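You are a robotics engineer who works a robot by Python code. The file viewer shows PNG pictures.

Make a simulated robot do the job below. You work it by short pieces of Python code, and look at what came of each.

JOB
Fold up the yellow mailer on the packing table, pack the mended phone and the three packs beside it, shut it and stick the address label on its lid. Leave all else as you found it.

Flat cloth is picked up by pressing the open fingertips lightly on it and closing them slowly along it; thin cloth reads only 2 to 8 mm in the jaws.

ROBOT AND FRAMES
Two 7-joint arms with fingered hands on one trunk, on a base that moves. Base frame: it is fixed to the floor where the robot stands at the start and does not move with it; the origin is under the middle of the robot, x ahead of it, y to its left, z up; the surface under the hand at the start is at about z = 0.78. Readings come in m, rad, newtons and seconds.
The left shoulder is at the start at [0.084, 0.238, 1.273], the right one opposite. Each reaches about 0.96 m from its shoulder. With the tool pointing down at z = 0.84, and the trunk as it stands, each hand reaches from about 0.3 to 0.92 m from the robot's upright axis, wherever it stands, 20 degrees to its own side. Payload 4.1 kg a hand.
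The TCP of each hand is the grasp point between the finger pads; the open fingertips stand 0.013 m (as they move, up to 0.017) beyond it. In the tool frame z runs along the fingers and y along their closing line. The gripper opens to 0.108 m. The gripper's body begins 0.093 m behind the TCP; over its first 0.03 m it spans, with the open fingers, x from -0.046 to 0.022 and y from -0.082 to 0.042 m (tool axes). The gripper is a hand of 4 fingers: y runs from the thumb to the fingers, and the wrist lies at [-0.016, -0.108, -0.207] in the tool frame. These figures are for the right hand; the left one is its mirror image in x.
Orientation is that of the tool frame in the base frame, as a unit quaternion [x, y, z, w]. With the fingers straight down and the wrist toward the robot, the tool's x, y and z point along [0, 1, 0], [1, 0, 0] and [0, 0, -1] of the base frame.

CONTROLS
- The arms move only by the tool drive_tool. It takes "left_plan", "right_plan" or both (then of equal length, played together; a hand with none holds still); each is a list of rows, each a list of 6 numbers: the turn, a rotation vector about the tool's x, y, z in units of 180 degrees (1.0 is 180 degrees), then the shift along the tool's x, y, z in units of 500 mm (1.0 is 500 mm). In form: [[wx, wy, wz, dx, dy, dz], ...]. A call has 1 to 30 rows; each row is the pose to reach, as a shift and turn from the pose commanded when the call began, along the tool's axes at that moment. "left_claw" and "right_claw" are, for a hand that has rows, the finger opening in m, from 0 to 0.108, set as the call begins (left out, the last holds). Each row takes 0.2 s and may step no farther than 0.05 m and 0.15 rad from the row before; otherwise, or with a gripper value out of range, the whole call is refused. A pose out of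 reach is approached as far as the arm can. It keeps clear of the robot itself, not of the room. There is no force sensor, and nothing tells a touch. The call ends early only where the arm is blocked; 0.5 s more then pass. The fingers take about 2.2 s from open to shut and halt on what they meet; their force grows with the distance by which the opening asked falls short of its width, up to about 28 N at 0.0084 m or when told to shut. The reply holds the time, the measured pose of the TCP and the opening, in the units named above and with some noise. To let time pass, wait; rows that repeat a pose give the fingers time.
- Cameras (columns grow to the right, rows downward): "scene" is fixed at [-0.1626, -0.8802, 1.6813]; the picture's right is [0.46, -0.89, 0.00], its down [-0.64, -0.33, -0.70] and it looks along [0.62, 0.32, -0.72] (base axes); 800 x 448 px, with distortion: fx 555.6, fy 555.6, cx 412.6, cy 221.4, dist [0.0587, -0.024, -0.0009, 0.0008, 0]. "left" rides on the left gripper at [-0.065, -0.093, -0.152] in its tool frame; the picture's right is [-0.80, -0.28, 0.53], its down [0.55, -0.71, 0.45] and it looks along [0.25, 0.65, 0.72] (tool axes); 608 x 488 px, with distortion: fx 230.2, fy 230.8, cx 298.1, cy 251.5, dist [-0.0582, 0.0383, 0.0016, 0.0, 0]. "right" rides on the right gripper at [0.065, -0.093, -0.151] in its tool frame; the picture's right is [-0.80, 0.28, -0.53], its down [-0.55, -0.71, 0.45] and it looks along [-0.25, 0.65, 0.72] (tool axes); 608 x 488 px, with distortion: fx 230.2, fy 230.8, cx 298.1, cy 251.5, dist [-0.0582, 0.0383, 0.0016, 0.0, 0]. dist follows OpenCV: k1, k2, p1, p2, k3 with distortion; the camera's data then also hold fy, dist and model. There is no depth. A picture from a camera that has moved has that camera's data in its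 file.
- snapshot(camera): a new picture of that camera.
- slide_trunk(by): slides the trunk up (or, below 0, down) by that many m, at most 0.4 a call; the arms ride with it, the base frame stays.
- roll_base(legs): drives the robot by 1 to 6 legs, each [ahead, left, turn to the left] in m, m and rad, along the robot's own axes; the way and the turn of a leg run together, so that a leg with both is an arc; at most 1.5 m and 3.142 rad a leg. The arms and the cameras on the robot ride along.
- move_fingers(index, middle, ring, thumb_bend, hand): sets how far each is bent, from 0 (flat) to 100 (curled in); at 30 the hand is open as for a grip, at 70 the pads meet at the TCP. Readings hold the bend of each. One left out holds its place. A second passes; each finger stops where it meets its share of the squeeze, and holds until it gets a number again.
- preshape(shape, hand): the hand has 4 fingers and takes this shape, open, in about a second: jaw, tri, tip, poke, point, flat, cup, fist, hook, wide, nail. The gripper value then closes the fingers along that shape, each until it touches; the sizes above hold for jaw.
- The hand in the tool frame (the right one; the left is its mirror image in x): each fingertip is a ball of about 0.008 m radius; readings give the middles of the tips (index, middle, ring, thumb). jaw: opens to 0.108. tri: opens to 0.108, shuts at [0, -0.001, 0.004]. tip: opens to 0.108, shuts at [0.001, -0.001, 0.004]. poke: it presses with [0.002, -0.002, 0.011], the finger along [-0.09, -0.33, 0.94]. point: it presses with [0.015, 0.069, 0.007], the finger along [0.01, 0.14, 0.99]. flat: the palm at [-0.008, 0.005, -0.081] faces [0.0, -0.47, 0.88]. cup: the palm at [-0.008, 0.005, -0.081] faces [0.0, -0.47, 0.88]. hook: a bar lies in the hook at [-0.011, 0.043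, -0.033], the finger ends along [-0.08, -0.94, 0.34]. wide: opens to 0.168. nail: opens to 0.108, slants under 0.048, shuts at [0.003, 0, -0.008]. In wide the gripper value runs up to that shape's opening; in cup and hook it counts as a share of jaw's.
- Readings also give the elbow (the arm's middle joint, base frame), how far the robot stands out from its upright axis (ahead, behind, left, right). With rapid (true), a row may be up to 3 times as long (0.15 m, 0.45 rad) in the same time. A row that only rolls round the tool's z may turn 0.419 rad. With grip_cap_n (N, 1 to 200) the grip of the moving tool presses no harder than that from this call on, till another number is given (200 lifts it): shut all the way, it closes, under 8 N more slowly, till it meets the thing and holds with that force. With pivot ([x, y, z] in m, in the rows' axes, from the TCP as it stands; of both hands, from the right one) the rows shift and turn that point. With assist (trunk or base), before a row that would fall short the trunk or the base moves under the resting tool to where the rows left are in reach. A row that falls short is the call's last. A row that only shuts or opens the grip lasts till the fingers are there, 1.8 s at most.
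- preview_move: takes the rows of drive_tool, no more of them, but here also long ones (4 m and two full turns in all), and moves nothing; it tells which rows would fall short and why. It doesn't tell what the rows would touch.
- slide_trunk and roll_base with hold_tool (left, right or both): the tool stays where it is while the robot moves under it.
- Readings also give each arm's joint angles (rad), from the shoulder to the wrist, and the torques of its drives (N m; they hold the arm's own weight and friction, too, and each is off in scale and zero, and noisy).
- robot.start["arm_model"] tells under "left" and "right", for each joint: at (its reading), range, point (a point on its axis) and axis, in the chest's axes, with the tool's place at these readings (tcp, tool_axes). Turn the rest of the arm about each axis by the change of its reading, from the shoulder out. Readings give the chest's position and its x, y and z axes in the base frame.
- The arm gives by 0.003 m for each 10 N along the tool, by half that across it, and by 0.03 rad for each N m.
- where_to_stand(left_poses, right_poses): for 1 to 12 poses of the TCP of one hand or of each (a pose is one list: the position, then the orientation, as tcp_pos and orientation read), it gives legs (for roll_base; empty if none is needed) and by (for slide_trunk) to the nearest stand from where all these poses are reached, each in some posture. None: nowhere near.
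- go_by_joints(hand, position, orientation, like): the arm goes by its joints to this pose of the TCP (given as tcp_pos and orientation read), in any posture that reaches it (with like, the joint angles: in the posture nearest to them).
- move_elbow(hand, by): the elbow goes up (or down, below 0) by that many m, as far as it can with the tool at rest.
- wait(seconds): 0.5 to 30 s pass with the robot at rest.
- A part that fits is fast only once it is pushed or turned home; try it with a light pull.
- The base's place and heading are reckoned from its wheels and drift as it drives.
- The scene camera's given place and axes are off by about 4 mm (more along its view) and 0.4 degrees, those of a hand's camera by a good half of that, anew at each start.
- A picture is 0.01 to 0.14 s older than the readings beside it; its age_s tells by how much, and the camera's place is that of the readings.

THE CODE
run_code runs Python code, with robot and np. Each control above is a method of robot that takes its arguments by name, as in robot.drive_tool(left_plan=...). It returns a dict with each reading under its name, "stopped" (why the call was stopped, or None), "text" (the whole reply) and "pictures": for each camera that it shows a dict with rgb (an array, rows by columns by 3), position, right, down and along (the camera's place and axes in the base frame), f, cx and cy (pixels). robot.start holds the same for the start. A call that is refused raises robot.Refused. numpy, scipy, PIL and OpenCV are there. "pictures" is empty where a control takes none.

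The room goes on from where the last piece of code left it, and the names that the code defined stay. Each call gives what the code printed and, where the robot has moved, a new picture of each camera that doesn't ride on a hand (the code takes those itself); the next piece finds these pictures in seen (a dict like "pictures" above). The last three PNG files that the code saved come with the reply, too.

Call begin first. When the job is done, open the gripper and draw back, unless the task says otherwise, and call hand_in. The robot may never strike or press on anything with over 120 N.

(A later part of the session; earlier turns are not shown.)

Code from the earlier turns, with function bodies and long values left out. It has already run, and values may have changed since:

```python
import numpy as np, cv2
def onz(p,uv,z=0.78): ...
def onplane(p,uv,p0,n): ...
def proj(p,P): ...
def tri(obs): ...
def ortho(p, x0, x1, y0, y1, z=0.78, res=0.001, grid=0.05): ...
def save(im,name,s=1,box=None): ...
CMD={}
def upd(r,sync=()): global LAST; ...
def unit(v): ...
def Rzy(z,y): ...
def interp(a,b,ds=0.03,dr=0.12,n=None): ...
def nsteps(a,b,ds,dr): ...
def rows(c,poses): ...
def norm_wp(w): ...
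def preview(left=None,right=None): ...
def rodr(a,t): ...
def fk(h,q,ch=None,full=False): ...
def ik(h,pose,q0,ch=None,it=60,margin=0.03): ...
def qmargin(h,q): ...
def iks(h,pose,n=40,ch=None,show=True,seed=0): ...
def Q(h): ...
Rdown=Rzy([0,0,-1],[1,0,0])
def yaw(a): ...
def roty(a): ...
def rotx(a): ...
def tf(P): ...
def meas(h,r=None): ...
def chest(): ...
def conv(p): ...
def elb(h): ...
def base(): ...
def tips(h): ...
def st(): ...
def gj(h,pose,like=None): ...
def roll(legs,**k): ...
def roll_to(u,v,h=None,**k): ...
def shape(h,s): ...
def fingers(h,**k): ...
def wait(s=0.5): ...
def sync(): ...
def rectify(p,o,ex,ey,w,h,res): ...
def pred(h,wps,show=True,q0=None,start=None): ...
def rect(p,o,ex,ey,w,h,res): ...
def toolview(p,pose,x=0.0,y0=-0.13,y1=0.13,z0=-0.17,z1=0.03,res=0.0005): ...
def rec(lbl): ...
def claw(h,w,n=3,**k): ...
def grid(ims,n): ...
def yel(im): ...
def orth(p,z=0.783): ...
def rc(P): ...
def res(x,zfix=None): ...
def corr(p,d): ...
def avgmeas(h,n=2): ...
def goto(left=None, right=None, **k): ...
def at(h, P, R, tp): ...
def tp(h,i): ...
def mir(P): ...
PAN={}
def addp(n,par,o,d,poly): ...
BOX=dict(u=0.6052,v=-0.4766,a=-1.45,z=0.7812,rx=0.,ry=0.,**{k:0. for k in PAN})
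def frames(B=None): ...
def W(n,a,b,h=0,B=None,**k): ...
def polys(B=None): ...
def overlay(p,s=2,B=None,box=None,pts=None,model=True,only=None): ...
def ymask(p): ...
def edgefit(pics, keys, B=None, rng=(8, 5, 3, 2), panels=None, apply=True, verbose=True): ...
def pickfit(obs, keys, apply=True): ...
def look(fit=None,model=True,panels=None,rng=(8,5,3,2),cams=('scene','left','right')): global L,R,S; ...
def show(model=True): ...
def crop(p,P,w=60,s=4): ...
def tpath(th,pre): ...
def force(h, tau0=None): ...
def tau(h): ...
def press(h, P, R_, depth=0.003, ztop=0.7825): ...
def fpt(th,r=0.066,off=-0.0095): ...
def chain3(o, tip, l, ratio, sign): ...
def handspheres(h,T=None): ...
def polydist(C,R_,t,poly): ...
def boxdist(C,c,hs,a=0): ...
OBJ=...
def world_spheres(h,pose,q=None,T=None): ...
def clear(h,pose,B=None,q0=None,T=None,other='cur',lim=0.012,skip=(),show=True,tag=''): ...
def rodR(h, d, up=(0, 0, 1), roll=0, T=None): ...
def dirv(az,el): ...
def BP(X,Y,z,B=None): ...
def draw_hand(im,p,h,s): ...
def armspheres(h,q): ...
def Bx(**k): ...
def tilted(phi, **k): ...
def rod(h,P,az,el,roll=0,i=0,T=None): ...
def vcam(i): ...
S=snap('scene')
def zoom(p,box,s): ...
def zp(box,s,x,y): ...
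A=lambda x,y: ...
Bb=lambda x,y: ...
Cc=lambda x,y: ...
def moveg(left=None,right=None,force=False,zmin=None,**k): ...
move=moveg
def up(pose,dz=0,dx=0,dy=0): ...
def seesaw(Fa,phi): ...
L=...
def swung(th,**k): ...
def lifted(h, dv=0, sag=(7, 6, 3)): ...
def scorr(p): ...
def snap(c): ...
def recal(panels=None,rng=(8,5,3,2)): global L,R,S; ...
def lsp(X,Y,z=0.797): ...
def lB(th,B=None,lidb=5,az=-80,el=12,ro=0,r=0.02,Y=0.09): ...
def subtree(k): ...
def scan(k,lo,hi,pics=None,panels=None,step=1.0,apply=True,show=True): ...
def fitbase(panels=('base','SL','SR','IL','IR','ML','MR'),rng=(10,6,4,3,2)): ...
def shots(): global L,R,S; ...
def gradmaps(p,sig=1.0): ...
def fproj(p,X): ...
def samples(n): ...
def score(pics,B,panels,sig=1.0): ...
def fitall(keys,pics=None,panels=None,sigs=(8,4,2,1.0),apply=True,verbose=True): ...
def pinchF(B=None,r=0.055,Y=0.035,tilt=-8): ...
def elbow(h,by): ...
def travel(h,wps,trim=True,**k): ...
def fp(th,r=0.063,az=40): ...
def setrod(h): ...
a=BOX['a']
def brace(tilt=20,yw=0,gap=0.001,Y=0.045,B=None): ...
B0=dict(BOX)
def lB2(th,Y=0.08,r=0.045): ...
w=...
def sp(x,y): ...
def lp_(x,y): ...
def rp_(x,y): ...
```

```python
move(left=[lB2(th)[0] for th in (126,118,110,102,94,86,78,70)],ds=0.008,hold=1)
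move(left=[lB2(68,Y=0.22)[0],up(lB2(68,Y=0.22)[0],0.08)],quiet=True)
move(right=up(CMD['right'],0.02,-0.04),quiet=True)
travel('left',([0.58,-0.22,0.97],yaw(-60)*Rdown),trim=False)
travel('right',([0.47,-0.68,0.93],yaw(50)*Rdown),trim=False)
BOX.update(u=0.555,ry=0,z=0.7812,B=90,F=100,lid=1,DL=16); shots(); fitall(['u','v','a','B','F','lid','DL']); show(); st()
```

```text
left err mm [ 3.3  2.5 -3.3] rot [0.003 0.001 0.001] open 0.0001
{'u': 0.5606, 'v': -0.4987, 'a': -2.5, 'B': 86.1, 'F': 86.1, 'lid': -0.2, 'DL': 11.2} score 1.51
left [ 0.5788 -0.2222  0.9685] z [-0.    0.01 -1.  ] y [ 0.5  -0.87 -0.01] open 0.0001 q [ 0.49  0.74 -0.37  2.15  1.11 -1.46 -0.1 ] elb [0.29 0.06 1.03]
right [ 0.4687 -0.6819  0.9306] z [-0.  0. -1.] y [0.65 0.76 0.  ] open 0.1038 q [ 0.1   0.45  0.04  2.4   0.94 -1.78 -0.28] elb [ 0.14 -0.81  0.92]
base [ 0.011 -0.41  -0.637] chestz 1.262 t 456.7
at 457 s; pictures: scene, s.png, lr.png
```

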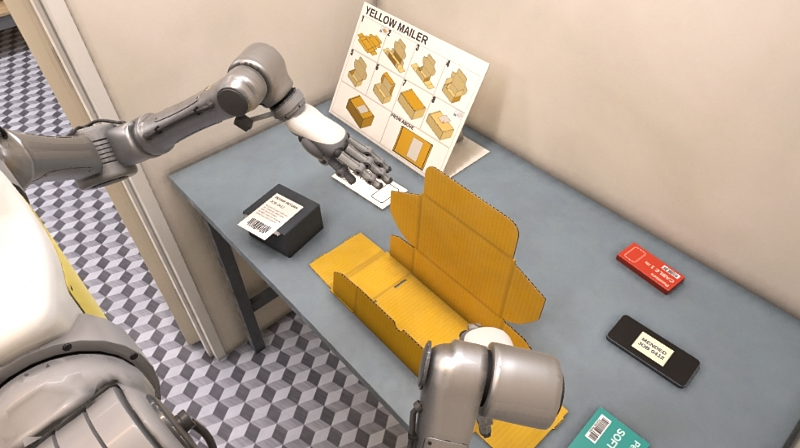

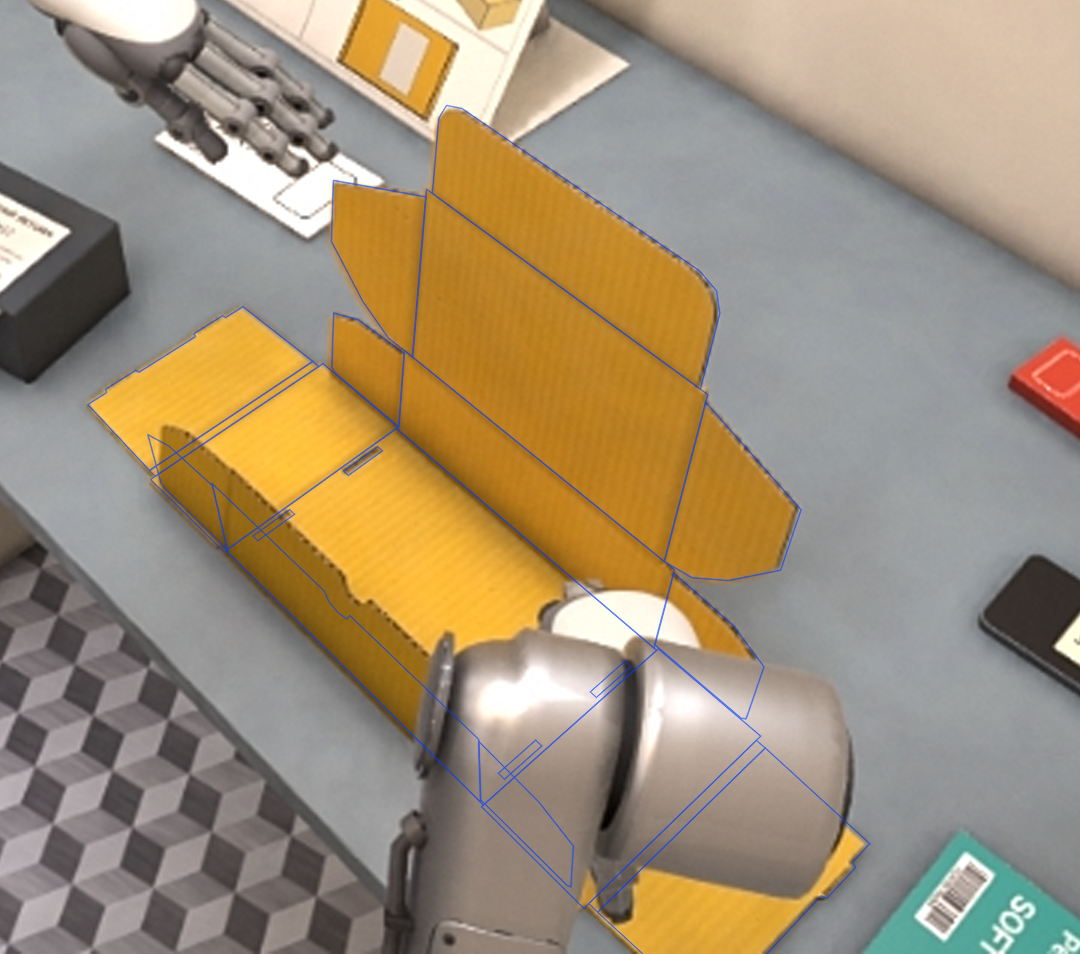

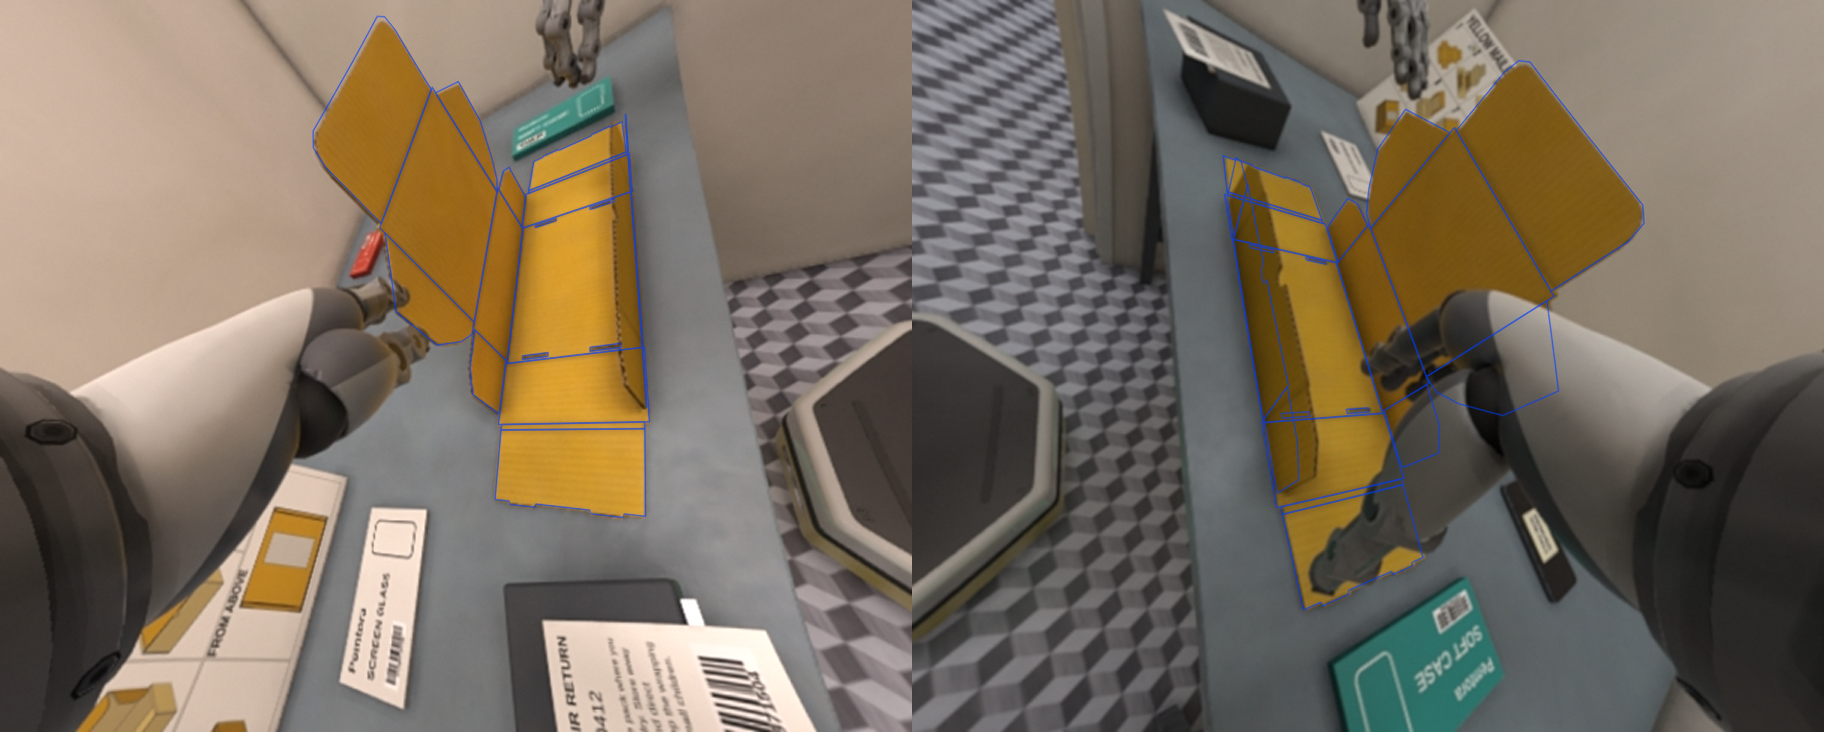

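```python
scan('F',92,110)
shape('left','poke'); shape('right','poke'); wait(1.5)
B0=dict(BOX); B1=Bx(u=0.56,v=-0.485,a=-27)
def Bmix(f): return {k:B0[k]*(1-f)+B1[k]*f for k in B0}
Rl=yaw(-25)*Rdown; Rr=yaw(45)*Rdown; tl=tp('left',0); tr=tp('right',0)
def pl(f,g=0,z=0.786): return at('left',BP(-0.076-g,0.24,z,Bmix(f)),Rl,tl)
def pr(f,g=0,z=0.786): return at('right',BP(0.076+g,-0.24,z,Bmix(f)),Rr,tr)
for f in (0,0.5,1): clear('left',pl(f),Bmix(f),lim=0.025,other=None,skip=('table',)); clear('right',pr(f),Bmix(f),lim=0.025,other=None,skip=('table',))
```

```text
F 100.25 score 1.28 median 0.74
 left ik 0.000 marg 0.37 elb [ 0.13 -0.02  0.91] | IL-indexD -2
 right ik 0.000 marg 0.62 elb [ 0.23 -0.79  0.94] | IR-indexD -2, BR-indexP 25
 left ik 0.000 marg 0.49 elb [ 0.17 -0.01  0.92] | IL-indexD -2
 right ik 0.000 marg 0.58 elb [ 0.18 -0.8   0.92] | IR-indexD -2, BR-indexP 22
 left ik 0.000 marg 0.64 elb [ 0.21 -0.02  0.93] | IL-indexD -2
 right ik 0.000 marg 0.55 elb [ 0.13 -0.79  0.91] | IR-indexD -2, BR-indexP 21
at 461 s; pictures: scene
```

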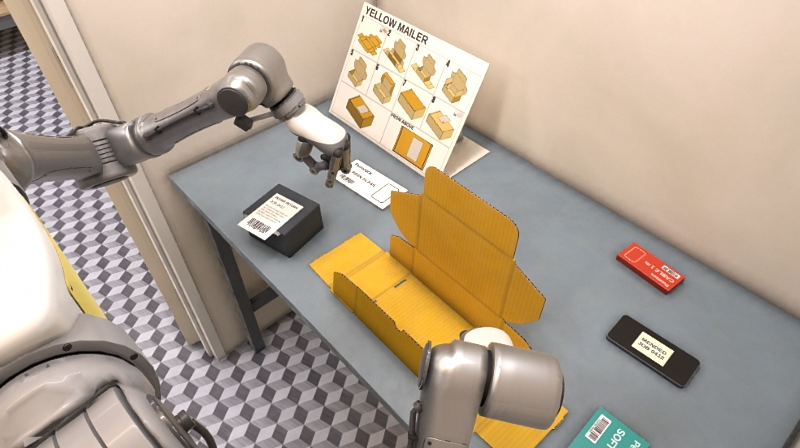

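```python
lib16=r'''
def pathclear(h,wps,B=None,skip=('table',),other='cur'):
    q=Q(h); cur=CMD[h]; worst=(9,)
    for w in norm_wp(wps):
        for ps in interp(cur,w,0.015,0.1):
            q,o=clear(h,ps,B,q0=q,show=False,skip=skip,other=other)
            if o[0][0]<worst[0]: worst=o[0]+(np.round(ps[0],3),)
        cur=w
    return worst
_travel0=travel if travel.__name__=='travel' else _travel0
def travel2(h,wps,trim=True,tol=0.004,skip=('table',),**k):
    wst=pathclear(h,wps,skip=skip)
    if wst[0]<tol: raise RuntimeError('path not clear: %s %s'%(h,str(wst)))
    return _travel0(h,wps,trim=trim,**k)
travel=travel2
'''
open('lib16.py','w').write(lib16); exec(lib16)
travel('right',[([0.52,-0.76,0.89],Rr),up(pr(0,0.012,0.85),0,0,-0.015),pr(0,0.012,0.80)])
travel('left',[up(pl(0,0.015,0.93),0,0,0),pl(0,0.015,0.80)])
tl=tp('left',0); tr=tp('right',0)
move(left=pl(0,0.012),right=pr(0,0.012),ds=0.004,hold=1)
fs=np.linspace(0,1,9)
move(left=[pl(f) for f in fs],right=[pr(f) for f in fs],ds=0.008,hold=1)
move(left=pl(1,0.012,0.81),right=pr(1,0.012,0.81),quiet=True)
move(left=up(pl(1,0.03,0.92),0,-0.02),right=up(pr(1,0.0,0.90),0,-0.03,-0.03),quiet=True)
BOX.update(B1); shots(); fitall(['u','v','a','B','F']); show()
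```

```text
left err mm [ 2.4 -0.2  1.1] rot [-0.003 -0.003 -0.003] open 0.0001
right err mm [0.8 1.9 2.2] rot [ 0.001 -0.002 -0.   ] open 0.0
left err mm [3.7 1.9 1.8] rot [-0.    -0.003  0.   ] open 0.0001
right err mm [3.5 2.3 2.1] rot [ 0.001 -0.004 -0.002] open 0.0
{'u': 0.5634, 'v': -0.4883, 'a': -27.5, 'B': 83.0, 'F': 100.6} score 1.45
at 484 s; pictures: scene, s.png, lr.png
```

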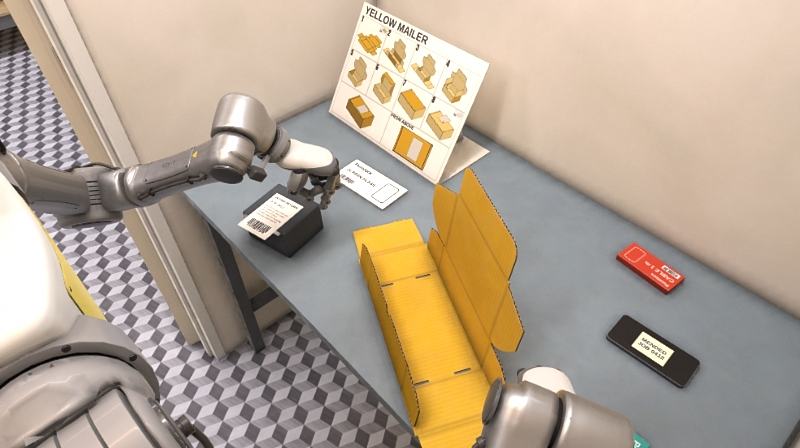

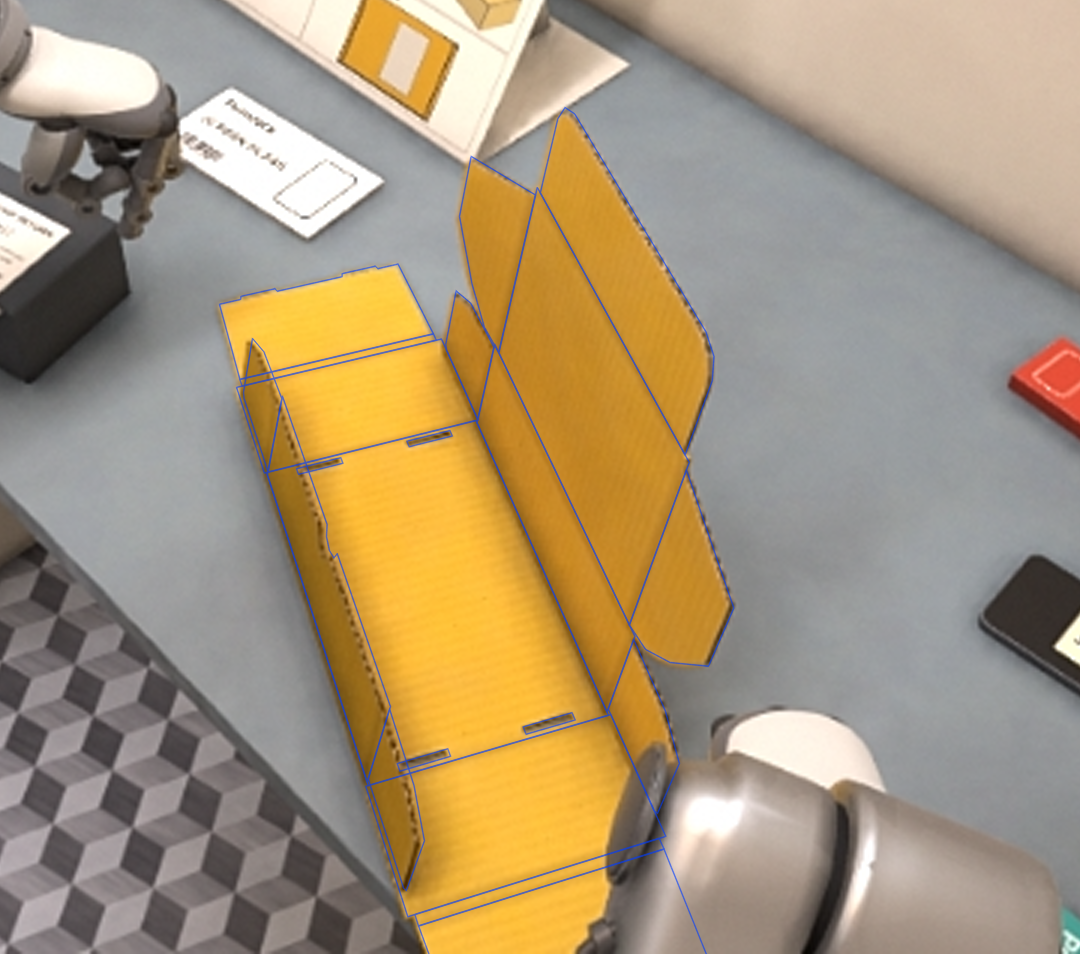

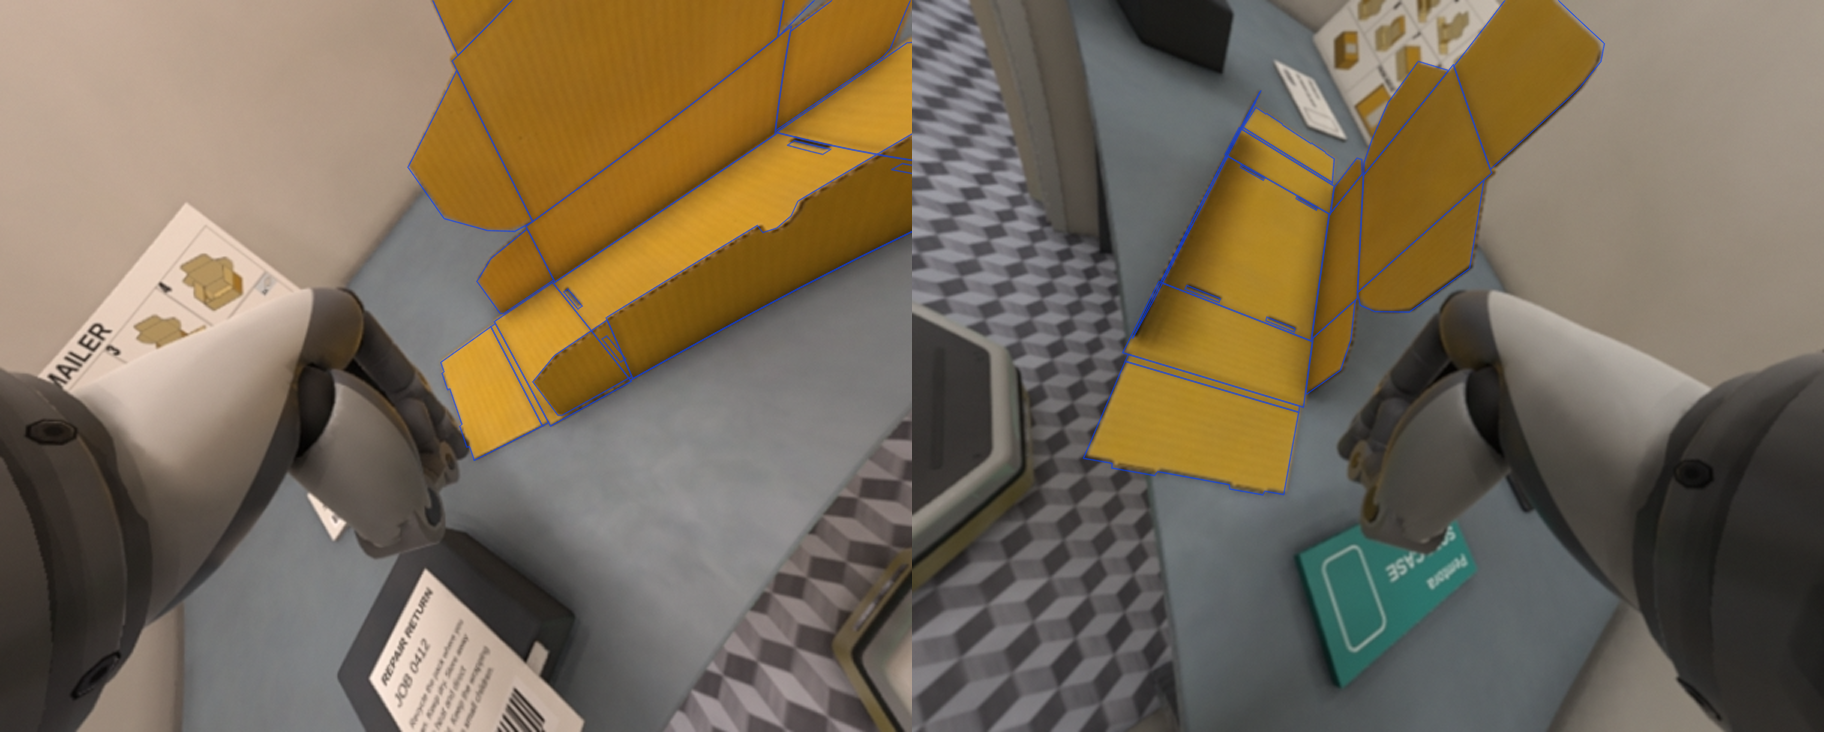

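```python
import inspect,os,glob
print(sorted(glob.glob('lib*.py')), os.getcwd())
shots(); st(); print(BOX); show()
```

```text
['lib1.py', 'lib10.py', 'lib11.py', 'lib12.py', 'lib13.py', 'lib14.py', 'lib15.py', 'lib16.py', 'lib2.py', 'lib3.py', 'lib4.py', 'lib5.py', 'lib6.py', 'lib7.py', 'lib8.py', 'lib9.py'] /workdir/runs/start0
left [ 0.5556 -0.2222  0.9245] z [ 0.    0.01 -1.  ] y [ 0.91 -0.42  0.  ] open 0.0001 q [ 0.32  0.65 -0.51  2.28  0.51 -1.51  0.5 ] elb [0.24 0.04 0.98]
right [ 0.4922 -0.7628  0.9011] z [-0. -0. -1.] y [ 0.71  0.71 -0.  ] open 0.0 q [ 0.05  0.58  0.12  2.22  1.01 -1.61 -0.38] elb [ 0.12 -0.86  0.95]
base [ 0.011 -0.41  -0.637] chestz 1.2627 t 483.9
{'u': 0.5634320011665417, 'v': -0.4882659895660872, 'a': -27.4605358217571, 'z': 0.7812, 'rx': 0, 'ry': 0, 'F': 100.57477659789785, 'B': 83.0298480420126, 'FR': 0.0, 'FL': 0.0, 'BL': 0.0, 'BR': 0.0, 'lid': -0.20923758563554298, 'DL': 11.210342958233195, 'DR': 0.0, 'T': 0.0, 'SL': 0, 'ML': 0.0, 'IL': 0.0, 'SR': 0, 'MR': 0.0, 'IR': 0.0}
at 484 s; pictures: s.png, lr.png
```

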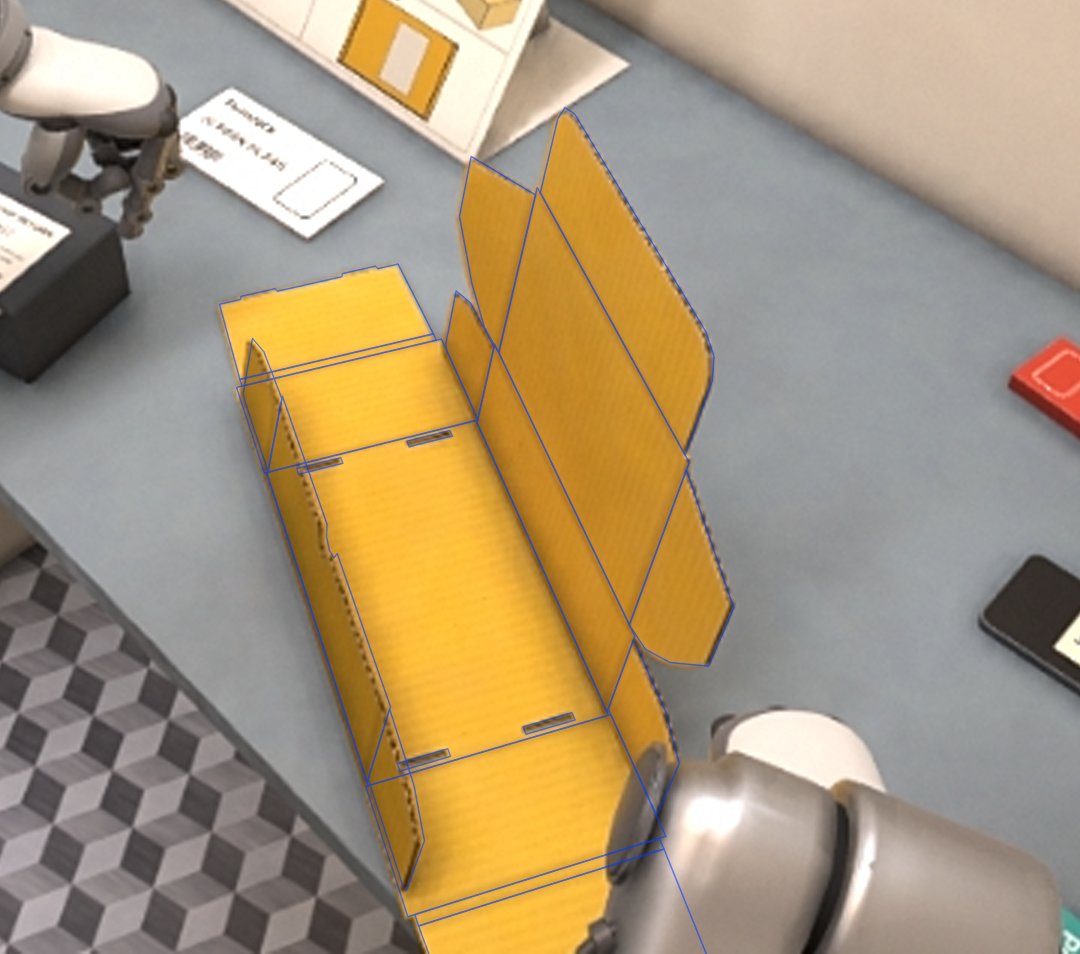

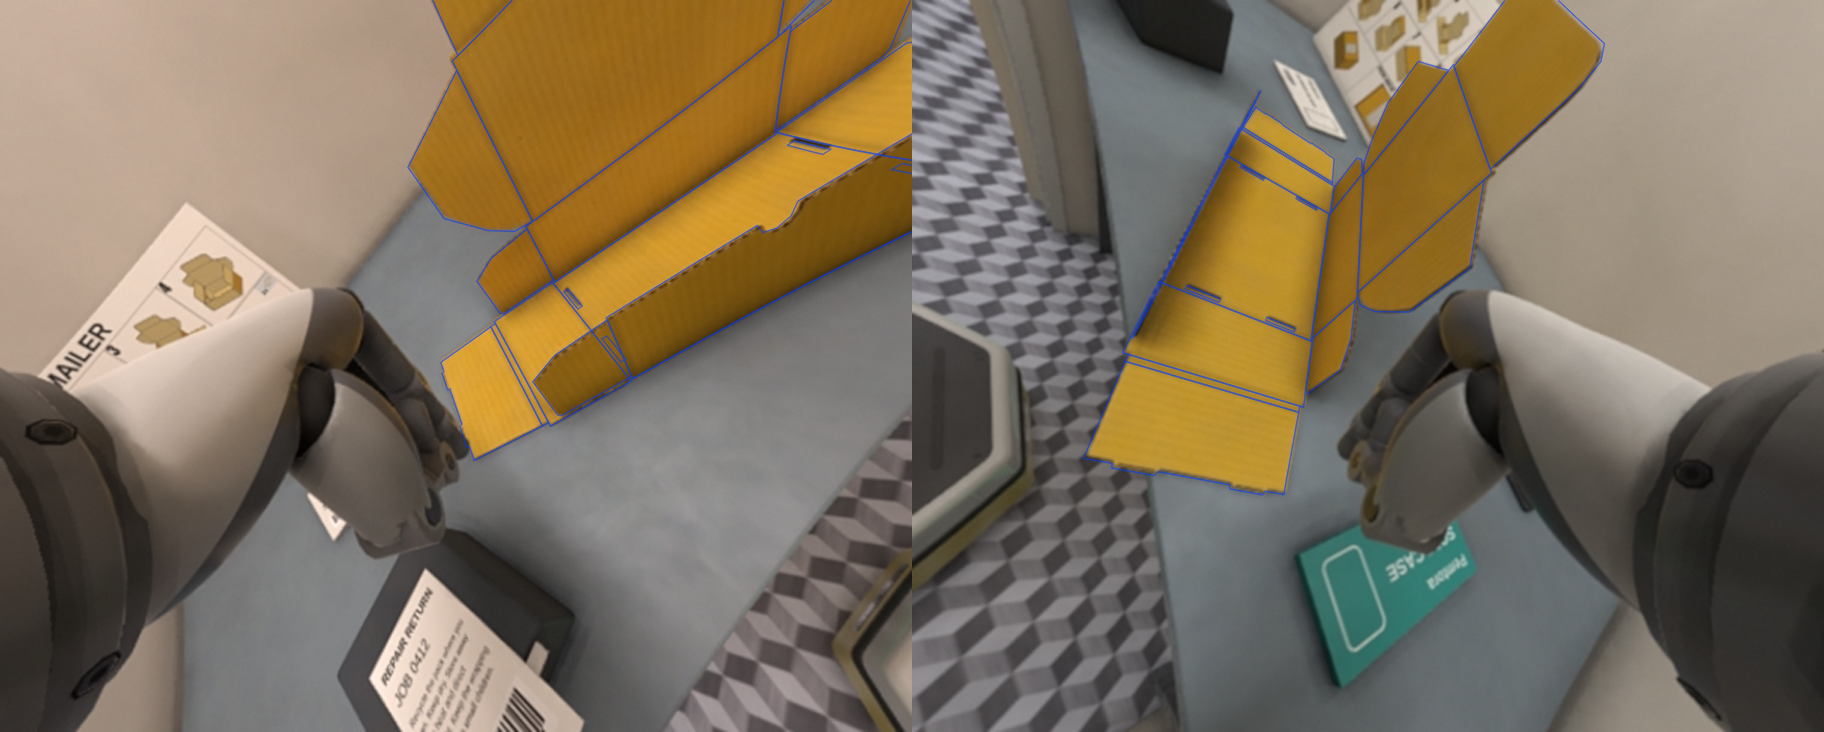

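View /workdir/runs/start0/lib9.py

```text
     1	
     2	def chain3(o,tip,l,ratio,sign):
     3	    # planar 3-link chain from o to tip; bends toward sign*y
     4	    v=tip-o; D=np.linalg.norm(v); e1=v/D
     5	    best=None
     6	    for b in np.linspace(0,1.9,39):
     7	        an=np.array([0,b,b*(1+ratio)]); P=np.cumsum(np.c_[np.cos(an),np.sin(an)]*np.array(l)[:,None],0)
     8	        d=np.linalg.norm(P[-1])
     9	        if best is None or abs(d-D)<best[0]: best=(abs(d-D),P*D/d)
    10	    P=best[1]; a=np.arctan2(P[-1,1],P[-1,0]); Rm=np.array([[np.cos(a),np.sin(a)],[-np.sin(a),np.cos(a)]]); P=P@Rm.T
    11	    e2=unit(np.cross([1,0,0],e1))*sign
    12	    return [o]+[o+p[0]*e1+p[1]*e2 for p in P]
    13	def handspheres(h,T=None):
    14	    T=np.array(LAST[h+'_fingertips'] if T is None else T,float).copy(); m=np.array([1 if h=='right' else -1,1,1]); T=T*m
    15	    Sp=[]
    16	    def cap(a,b,r0,r1,n,name):
    17	        for f in np.linspace(0,1,n): Sp.append((np.array(a)*(1-f)+np.array(b)*f,r0*(1-f)+r1*f,name))
    18	    K=[np.array(k) for k in ((0.010,0.034,-0.091),(-0.012,0.036,-0.092),(-0.035,0.031,-0.089))]
    19	    for i,nm in enumerate(('index','middle','ring')):
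    20	        J=chain3(K[i],T[i],(0.053,0.029,0.016),0.6,1)
    21	        cap(J[0],J[1],0.011,0.010,6,nm+'P'); cap(J[1],J[2],0.010,0.009,4,nm+'M'); cap(J[2],J[3],0.009,0.008,3,nm+'D')
    22	        cap(K[i]+[0,-0.008,-0.006],np.array([-0.016+(K[i][0]+0.012)*0.6,-0.045,-0.135]),0.015,0.022,6,'palm')
    23	    J=chain3(np.array([0.002,-0.026,-0.111]),T[3],(0.057,0.038,0.024),0.9,-1)
    24	    cap(J[0],J[1],0.018,0.013,5,'thumbP'); cap(J[1],J[2],0.012,0.011,5,'thumbM'); cap(J[2],J[3],0.010,0.008,4,'thumbD')
    25	    cap([-0.016,-0.068,-0.155],[-0.016,-0.108,-0.207],0.040,0.05,4,'wrist')
    26	    cap([0.068,-0.10,-0.16],[0.015,-0.075,-0.16],0.022,0.010,5,'cam')
    27	    return np.array([s[0] for s in Sp])*m,np.array([s[1] for s in Sp]),[s[2] for s in Sp]
    28	def armspheres(h,q):
    29	    _,_,pts,axs=fk(h,q,full=True); C=[];r=[];n=[]
    30	    for f in np.linspace(-0.09,0.09,5): C.append(pts[5]+axs[5]*f); r.append(0.048); n.append('j6')
    31	    for f in np.linspace(0,1,7): C.append(pts[3]*(1-f)+pts[5]*f); r.append(0.08 if f<0.1 else 0.068); n.append('fore')
    32	    return np.array(C),np.array(r),n
    33	def polydist(C,R_,t,poly):
    34	    Lc=(C-t)@R_; x=Lc[:,:2]; d=np.full(len(C),9.); ins=np.zeros(len(C),bool)
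    35	    for i in range(len(poly)):
    36	        a=poly[i]; b=poly[(i+1)%len(poly)]; ab=b-a
    37	        f=np.clip(((x-a)@ab)/(ab@ab),0,1); d=np.minimum(d,np.linalg.norm(x-a-f[:,None]*ab,axis=1))
    38	        if a[1]!=b[1]: ins^=((a[1]>x[:,1])!=(b[1]>x[:,1]))&(x[:,0]<a[0]+(x[:,1]-a[1])*ab[0]/ab[1])
    39	    return np.hypot(np.where(ins,0,d),Lc[:,2])
    40	def boxdist(C,c,hs,a=0):
    41	    Lc=yaw(-a).apply(C-np.array(c)); q=np.abs(Lc)-np.array(hs)
    42	    return np.linalg.norm(np.maximum(q,0),axis=1)+np.minimum(q.max(1),0)
    43	OBJ={'table':((0.757,-0.40,0.765),(0.342,0.66,0.015),-1.6),'disp':((0.525,-0.10,0.82),(0.085,0.07,0.04),8),'card':((0.97,-0.03,0.91),(0.10,0.215,0.14),-1.6),
    44	     'wallR':((0.4,-1.16,1.2),(0.9,0.1,1.2),-1.6),'wallL':((0.75,0.345,1.2),(0.44,0.1,1.2),-1.6),'wallB':((1.2,-0.4,1.2),(0.1,0.8,1.2),-1.6),
    45	     'case':((0.575,-0.86,0.788),(0.087,0.048,0.008),-1),'phone':((0.82,-0.82,0.785),(0.037,0.076,0.005),0),'cable':((0.985,-0.715,0.792),(0.028,0.062,0.012),-5),'glass':((0.765,-0.115,0.782),(0.046,0.088,0.002),2)}
    46	def world_spheres(h,pose,q=None,T=None):
    47	    C,r,n=handspheres(h,T); C=pose[0]+pose[1].apply(C)
    48	    if q is not None:
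    49	        C2,r2,n2=armspheres(h,q); C=np.r_[C,C2]; r=np.r_[r,r2]; n=n+n2
    50	    return C,r,n
    51	def clear(h,pose,B=None,q0=None,T=None,other='cur',lim=0.012,skip=(),show=True,tag=''):
    52	    q,e=ik(h,pose,Q(h) if q0 is None else q0)
    53	    C,r,n=world_spheres(h,pose,q,T); out=[]
    54	    Fr=frames(B)
    55	    for k,(R_,t_) in Fr.items():
    56	        if k in skip: continue
    57	        d=polydist(C,R_,t_,BASEP if k=='base' else PAN[k][3])-r-0.001; i=d.argmin(); out.append((d[i],k,n[i]))
    58	    for k,o in OBJ.items():
    59	        if k in skip: continue
    60	        d=boxdist(C,*o)-r; i=d.argmin(); out.append((d[i],k,n[i]))
    61	    oh='left' if h=='right' else 'right'
    62	    if other is not None:
    63	        if isinstance(other,str): C2,r2,n2=world_spheres(oh,CMD[oh],Q(oh))
    64	        else: C2,r2,n2=world_spheres(oh,other[0],other[1],other[2] if len(other)>2 else None)
    65	        D=np.linalg.norm(C[:,None]-C2[None],axis=2)-r[:,None]-r2[None]; i,j=np.unravel_index(D.argmin(),D.shape); out.append((D[i,j],'other:'+n2[j],n[i]))
    66	    out.sort()
    67	    if show: print(tag,h,'ik %.3f marg %.2f'%(e,qmargin(h,q).min()),'elb',np.round(fk(h,q,full=True)[2][3],2),'|',', '.join('%s-%s %.0f'%(b,c,a*1000) for a,b,c in out if a<lim or (b.startswith('other') and a<0.04)))
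    68	    return q,out
    69	def rodR(h,d,up=(0,0,1),roll=0,T=None):
    70	    # tool orientation whose index finger points along d; roll 0: back of the hand toward 'up'
    71	    T=np.array(LAST[h+'_fingertips'] if T is None else T); m=1 if h=='right' else -1
    72	    a=unit(T[0]-np.array([0.010*m,0.034,-0.091])); b=np.array([0,1,-1.]); b=unit(b-a*(a@b))
    73	    d=unit(d); u=np.array(up,float); u=unit(u-d*(u@d)); u=Rot.from_rotvec(d*np.radians(roll)).apply(u)
    74	    return Rot.from_matrix(np.c_[d,u,np.cross(d,u)]@np.c_[a,b,np.cross(a,b)].T)
    75	def dirv(az,el): 
    76	    az,el=np.radians([az,el]); return np.array([np.cos(az)*np.cos(el),np.sin(az)*np.cos(el),-np.sin(el)])
    77	def BP(X,Y,z,B=None): 
    78	    P=W('base',X,Y,B=B); P[2]=z; return P
    79	def draw_hand(im,p,h,s):
    80	    C,r,n=world_spheres(h,meas(h),Q(h)); uv=proj(p,C); dz=(C-p['position'])@p['along']
    81	    for u,rr,z in zip(uv,r,dz):
    82	        if z>0.03 and abs(u).max()<2000: cv2.circle(im,(int(u[0]*s),int(u[1]*s)),int(rr*p['f']/z*s),(0,255,0),1)
    83	    return im
    84	
```

View /workdir/runs/start0/lib4.py

```text
     1	
     2	TW=Rot.from_euler('z',18.5,degrees=True)   # base -> table axes
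     3	def meas(h,r=None):
     4	    r=r or LAST
     5	    return (TW.apply(np.array(r[h+'_tcp_pos'],float)),TW*Rot.from_quat(r[h+'_orientation']))
     6	def chest():
     7	    return TW.apply(np.array(LAST['chest position'])),TW.as_matrix()@np.array(LAST['chest axes']).T
     8	def conv(p):
     9	    p=dict(p)
    10	    for k in ('position','right','down','along'): p[k]=TW.apply(np.array(p[k],float))
    11	    return p
    12	def snap(c): return conv(robot.snapshot(camera=c)['pictures'][c])
    13	def elb(h): return TW.apply(np.array(LAST[h+'_elbow']))
    14	def base():
    15	    b=LAST['robot x, y, heading']; return np.r_[TW.apply([b[0],b[1],0])[:2],np.degrees(b[2])+18.5]
    16	def tips(h):
    17	    p,R=meas(h); return p+R.apply(np.array(LAST[h+'_fingertips']))
    18	def st():
    19	    for h in ('left','right'):
    20	        m=meas(h); print(h,np.round(m[0],4),'z',np.round(m[1].as_matrix()[:,2],2),'y',np.round(m[1].as_matrix()[:,1],2),'open',LAST[h+'_opening'],'q',np.round(Q(h),2),'elb',np.round(elb(h),2))
    21	    print('base',np.round(base(),3),'chestz',LAST['chest position'][2],'t',LAST['time_s'])
    22	def gj(h,pose,like=None):
    23	    a=dict(hand=h,position=list(map(float,TW.inv().apply(np.array(pose[0],float)))),orientation=list(map(float,(TW.inv()*pose[1]).as_quat())))
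    24	    if like is not None: a['like']=list(map(float,like))
    25	    r=robot.go_by_joints(**a); upd(r,(h,))
    26	    if r['stopped']: print('STOPPED',r['stopped'])
    27	    return r
    28	def roll(legs,**k):
    29	    r=robot.roll_base(legs=[list(map(float,l)) for l in legs],**k); upd(r,('left','right'))
    30	    if r['stopped']: print('STOPPED',r['stopped'])
    31	    return r
    32	def roll_to(u,v,h=None,**k):
    33	    b=base(); d=yaw(-b[2]).apply([u-b[0],v-b[1],0])
    34	    legs=[[d[0],d[1],0]]
    35	    if h is not None and abs(h-b[2])>0.5: legs.append([0,0,np.radians(h-b[2])])
    36	    return roll(legs,**k)
    37	def shape(h,s):
    38	    r=robot.preshape(shape=s,hand=h); upd(r); return r
    39	def fingers(h,**k):
    40	    r=robot.move_fingers(hand=h,**k); upd(r); return r
    41	def wait(s=0.5): return upd(robot.wait(seconds=s))
    42	def sync():
    43	    upd(robot.wait(seconds=0.5),('left','right'))
    44	
```

View /workdir/runs/start0/lib5.py

```text
     1	
     2	_move0=move if move.__name__=='move' else _move0
     3	def pred(h,wps,show=True,q0=None,start=None):
     4	    q=Q(h) if q0 is None else np.array(q0); cur=start or CMD[h]; emax=0; mm=9; E=[]
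     5	    for w in norm_wp(wps):
     6	        for ps in interp(cur,w,0.02,0.1):
     7	            q,e=ik(h,ps,q,it=12,margin=0.0); emax=max(emax,e); mm=min(mm,qmargin(h,q).min()); E.append(fk(h,q,full=True)[2][3])
     8	        cur=w
     9	    E=np.array(E); out=E[:,1].max() if h=='left' else E[:,1].min()
    10	    if show: print(h,'pred q',np.round(q,2),'ikerr %.4f marg %.2f elbV %.2f elbZmin %.2f'%(emax,mm,out,E[:,2].min()))
    11	    return dict(q=q,e=emax,m=mm,out=out,zmin=E[:,2].min())
    12	def moveg(left=None,right=None,force=False,**k):
    13	    for h,w in (('left',left),('right',right)):
    14	        if w is None: continue
    15	        r=pred(h,w,show=False)
    16	        bad=r['e']>0.008 or (h=='left' and r['out']>0.16) or (h=='right' and r['out']<-0.955) or r['zmin']<0.87
    17	        if bad:
    18	            pred(h,w)
    19	            if not force: raise RuntimeError('guard: '+h)
    20	    ok=_move0(left=left,right=right,**k)
    21	    if elb('left')[1]>0.15 or elb('right')[1]<-0.945: print('ELBOW NEAR WALL',elb('left'),elb('right'))
    22	    if not ok: raise RuntimeError('stopped')
    23	    return ok
    24	move=moveg
    25	def rect(p,o,ex,ey,w,h,res):
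    26	    a=np.arange(0,w,res); b=np.arange(0,h,res); A,B=np.meshgrid(a,b)
    27	    P=np.array(o)+A.reshape(-1,1)*np.array(ex)+B.reshape(-1,1)*np.array(ey)
    28	    uv=proj(p,P).astype(np.float32)
    29	    return cv2.remap(p['rgb'],uv[:,0].reshape(A.shape),uv[:,1].reshape(A.shape),cv2.INTER_CUBIC)
    30	def toolview(p,pose,x=0.0,y0=-0.13,y1=0.13,z0=-0.17,z1=0.03,res=0.0005):
    31	    P,R=pose; M=R.as_matrix()
    32	    im=np.ascontiguousarray(rect(p,P+R.apply([x,y1,z0]),-M[:,1],M[:,2],y1-y0,z1-z0,res)); ov=im.copy()
    33	    for y in np.arange(-0.2,0.2,0.02):
    34	        c=int(round((y1-y)/res)); cv2.line(ov,(c,0),(c,im.shape[0]),(255,0,0) if abs(y)<1e-6 else (0,0,255),1)
    35	    for z in np.arange(-0.2,0.1,0.02):
    36	        c=int(round((z-z0)/res)); cv2.line(ov,(0,c),(im.shape[1],c),(255,0,0) if abs(z)<1e-6 else (0,0,255),1)
    37	    return cv2.addWeighted(im,0.7,ov,0.3,0)
    38	
```

View /workdir/runs/start0/lib6.py

```text
     1	
     2	def corr(p,d):
     3	    q=dict(p); M=Rof(p); u,_,vt=np.linalg.svd(M); M=u@vt
     4	    q['position']=np.array(p['position'])+d[:3]@M
     5	    M2=Rot.from_rotvec(d[3:6]).as_matrix()@M
     6	    q['right'],q['down'],q['along']=M2
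     7	    return q
     8	def snap(c):
     9	    r=robot.snapshot(camera=c)
    10	    return corr(conv(r['pictures'][c]),CAL[c])
    11	def avgmeas(h,n=2):
    12	    ps=[];qs=[]
    13	    for i in range(n):
    14	        wait(0.5); m=meas(h); ps.append(m[0]); qs.append(m[1].as_quat())
    15	    return np.mean(ps,0),Rot.from_quat(qs).mean()
    16	def goto(left=None,right=None,**k):
    17	    # free-air move, then trim so that the measured pose is the wanted one
    18	    q=k.pop('quiet',False)
    19	    move(left=left,right=right,quiet=True,**k)
    20	    T={h:norm_wp(w)[-1] for h,w in (('left',left),('right',right)) if w is not None}
    21	    ms={h:[] for h in T}
    22	    for i in range(2):
    23	        wait(0.5)
    24	        for h in T: ms[h].append(meas(h))
    25	    for h in T: CMD[h]=(np.mean([m[0] for m in ms[h]],0),Rot.from_quat([m[1].as_quat() for m in ms[h]]).mean())
    26	    move(**T,hold=1,quiet=q)
    27	def at(h,P,R,tp):
    28	    # pose that puts tool point tp at P
    29	    return (np.array(P,float)-R.apply(tp),R)
    30	def tp(h,i): return np.array(LAST[h+'_fingertips'][i])
    31	
```

View /workdir/runs/start0/lib10.py

```text
     1	
     2	def armspheres(h,q):
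     3	    _,_,pts,axs=fk(h,q,full=True); C=[];r=[];n=[]; a=axs[5]*(1 if h=='left' else -1)
     4	    for f in np.linspace(-0.015,0.06,4): C.append(pts[5]+a*f); r.append(0.052); n.append('j6')
     5	    for f in np.linspace(0,1,7): C.append(pts[4]*(1-f)+(pts[5]+a*0.058)*f); r.append(0.055 if f<0.1 else 0.043); n.append('fore')
     6	    C.append(pts[3]); r.append(0.08); n.append('elbow')
     7	    return np.array(C),np.array(r),n
     8	def Bx(**k):
     9	    B=dict(BOX); B.update(k); return B
    10	def tilted(phi,**k):
    11	    # blank tipped about its front crease
    12	    B=Bx(**k); c=W('base',-0.0745,0); B['ry']=-phi
    13	    c2=W('base',-0.0745,0,B=B); B['u']+=c[0]-c2[0]; B['v']+=c[1]-c2[1]; B['z']+=c[2]-c2[2]; return B
    14	def rod(h,P,az,el,roll=0,i=0,T=None):
    15	    T=np.array(LAST[h+'_fingertips'] if T is None else T)
    16	    return at(h,P,rodR(h,dirv(az,el),roll=roll,T=T),T[i])
    17	
```

View /workdir/runs/start0/lib11.py

```text
     1	
     2	def moveg(left=None,right=None,force=False,zmin=None,**k):
     3	    for h,w in (('left',left),('right',right)):
     4	        if w is None: continue
     5	        r=pred(h,w,show=False)
     6	        bad=r['e']>0.008 or (h=='left' and r['out']>0.16) or (h=='right' and r['out']<-0.96)
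     7	        T=np.array(LAST[h+'_fingertips']); q=Q(h); cur=CMD[h]
     8	        for wp in norm_wp(w):
     9	            p,R_=wp
    10	            P=p+R_.apply(T); on=P[:,0]>0.405+0.028*(P[:,1]+0.47)
    11	            if (P[on,2]<(zmin or ZMIN)).any(): print('tips low',P); bad=True; break
    12	            for ps in interp(cur,wp,0.03,0.2):
    13	                q,e=ik(h,ps,q,it=12,margin=0.0); C,rr,n=world_spheres(h,ps,q)
    14	                for kk in ('table','disp','label','card','wallR','wallL','wallB'):
    15	                    if kk not in OBJ: continue
    16	                    d=boxdist(C,*OBJ[kk])-rr; i=d.argmin()
    17	                    if d[i]<(-0.007 if kk=='table' else 0.003) and not bad: print('near',kk,n[i],round(d[i],4)); bad=True
    18	            cur=wp
    19	        if bad:
    20	            pred(h,w)
    21	            if not force: raise RuntimeError('guard: '+h)
    22	    ok=_move0(left=left,right=right,**k)
    23	    if elb('left')[1]>0.15 or elb('right')[1]<-0.95: print('ELBOW NEAR WALL',elb('left'),elb('right'))
    24	    if not ok: raise RuntimeError('stopped')
    25	    return ok
    26	move=moveg
    27	def up(pose,dz=0,dx=0,dy=0): return (pose[0]+np.array([dx,dy,dz]),pose[1])
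    28	
```

```python
OBJ['disp'],OBJ.get('label')
print(OBJ)
TJ={'right':np.array([[0.009,0.0611,0.0039],[-0.0105,0.062,0.0044],[-0.028,0.0626,0.0],[-0.007,-0.061,0.002]])}
TJ['left']=TJ['right']*[-1,1,1]
for yr in (-40,-50,-60,-70,-80,-90):
  for X in (0.0,):
    R_=yaw(BOX['a']+yr)*Rdown
    ps=(BP(X,0.015,0.7825+0.012),R_)
    clear('left',ps,T=TJ['left'],other=None,lim=0.03,skip=('table','base'),tag='yr %d'%yr)
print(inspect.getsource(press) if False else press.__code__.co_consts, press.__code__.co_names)
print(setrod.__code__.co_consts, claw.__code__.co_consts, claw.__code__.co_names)
```

```text
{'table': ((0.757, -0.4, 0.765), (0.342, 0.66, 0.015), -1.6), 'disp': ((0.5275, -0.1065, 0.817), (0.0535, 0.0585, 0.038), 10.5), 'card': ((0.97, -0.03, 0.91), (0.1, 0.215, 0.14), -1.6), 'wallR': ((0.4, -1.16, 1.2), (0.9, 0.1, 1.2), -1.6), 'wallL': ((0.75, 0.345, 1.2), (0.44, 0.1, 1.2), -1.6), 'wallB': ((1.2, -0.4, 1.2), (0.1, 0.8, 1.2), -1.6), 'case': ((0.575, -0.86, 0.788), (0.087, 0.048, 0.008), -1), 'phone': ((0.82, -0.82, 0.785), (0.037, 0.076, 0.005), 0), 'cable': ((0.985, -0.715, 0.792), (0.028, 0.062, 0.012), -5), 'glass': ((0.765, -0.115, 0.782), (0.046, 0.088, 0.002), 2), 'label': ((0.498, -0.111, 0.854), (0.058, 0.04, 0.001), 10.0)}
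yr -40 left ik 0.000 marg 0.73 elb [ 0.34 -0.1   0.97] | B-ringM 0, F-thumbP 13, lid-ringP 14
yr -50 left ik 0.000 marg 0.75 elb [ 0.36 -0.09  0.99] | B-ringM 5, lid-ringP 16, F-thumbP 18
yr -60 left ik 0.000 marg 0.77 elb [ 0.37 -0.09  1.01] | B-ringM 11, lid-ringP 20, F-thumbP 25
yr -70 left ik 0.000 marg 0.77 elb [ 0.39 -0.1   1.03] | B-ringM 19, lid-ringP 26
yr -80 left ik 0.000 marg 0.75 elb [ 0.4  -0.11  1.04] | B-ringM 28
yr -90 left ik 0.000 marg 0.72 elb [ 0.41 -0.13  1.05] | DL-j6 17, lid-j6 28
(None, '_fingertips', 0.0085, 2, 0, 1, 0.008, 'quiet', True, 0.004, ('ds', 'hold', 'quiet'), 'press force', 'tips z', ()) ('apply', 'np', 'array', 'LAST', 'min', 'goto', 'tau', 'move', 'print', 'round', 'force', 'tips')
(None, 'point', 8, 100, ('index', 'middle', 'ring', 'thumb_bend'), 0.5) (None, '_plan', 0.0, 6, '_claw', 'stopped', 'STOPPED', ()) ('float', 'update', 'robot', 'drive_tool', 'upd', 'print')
at 484 s; pictures: none, as the robot has not moved
```

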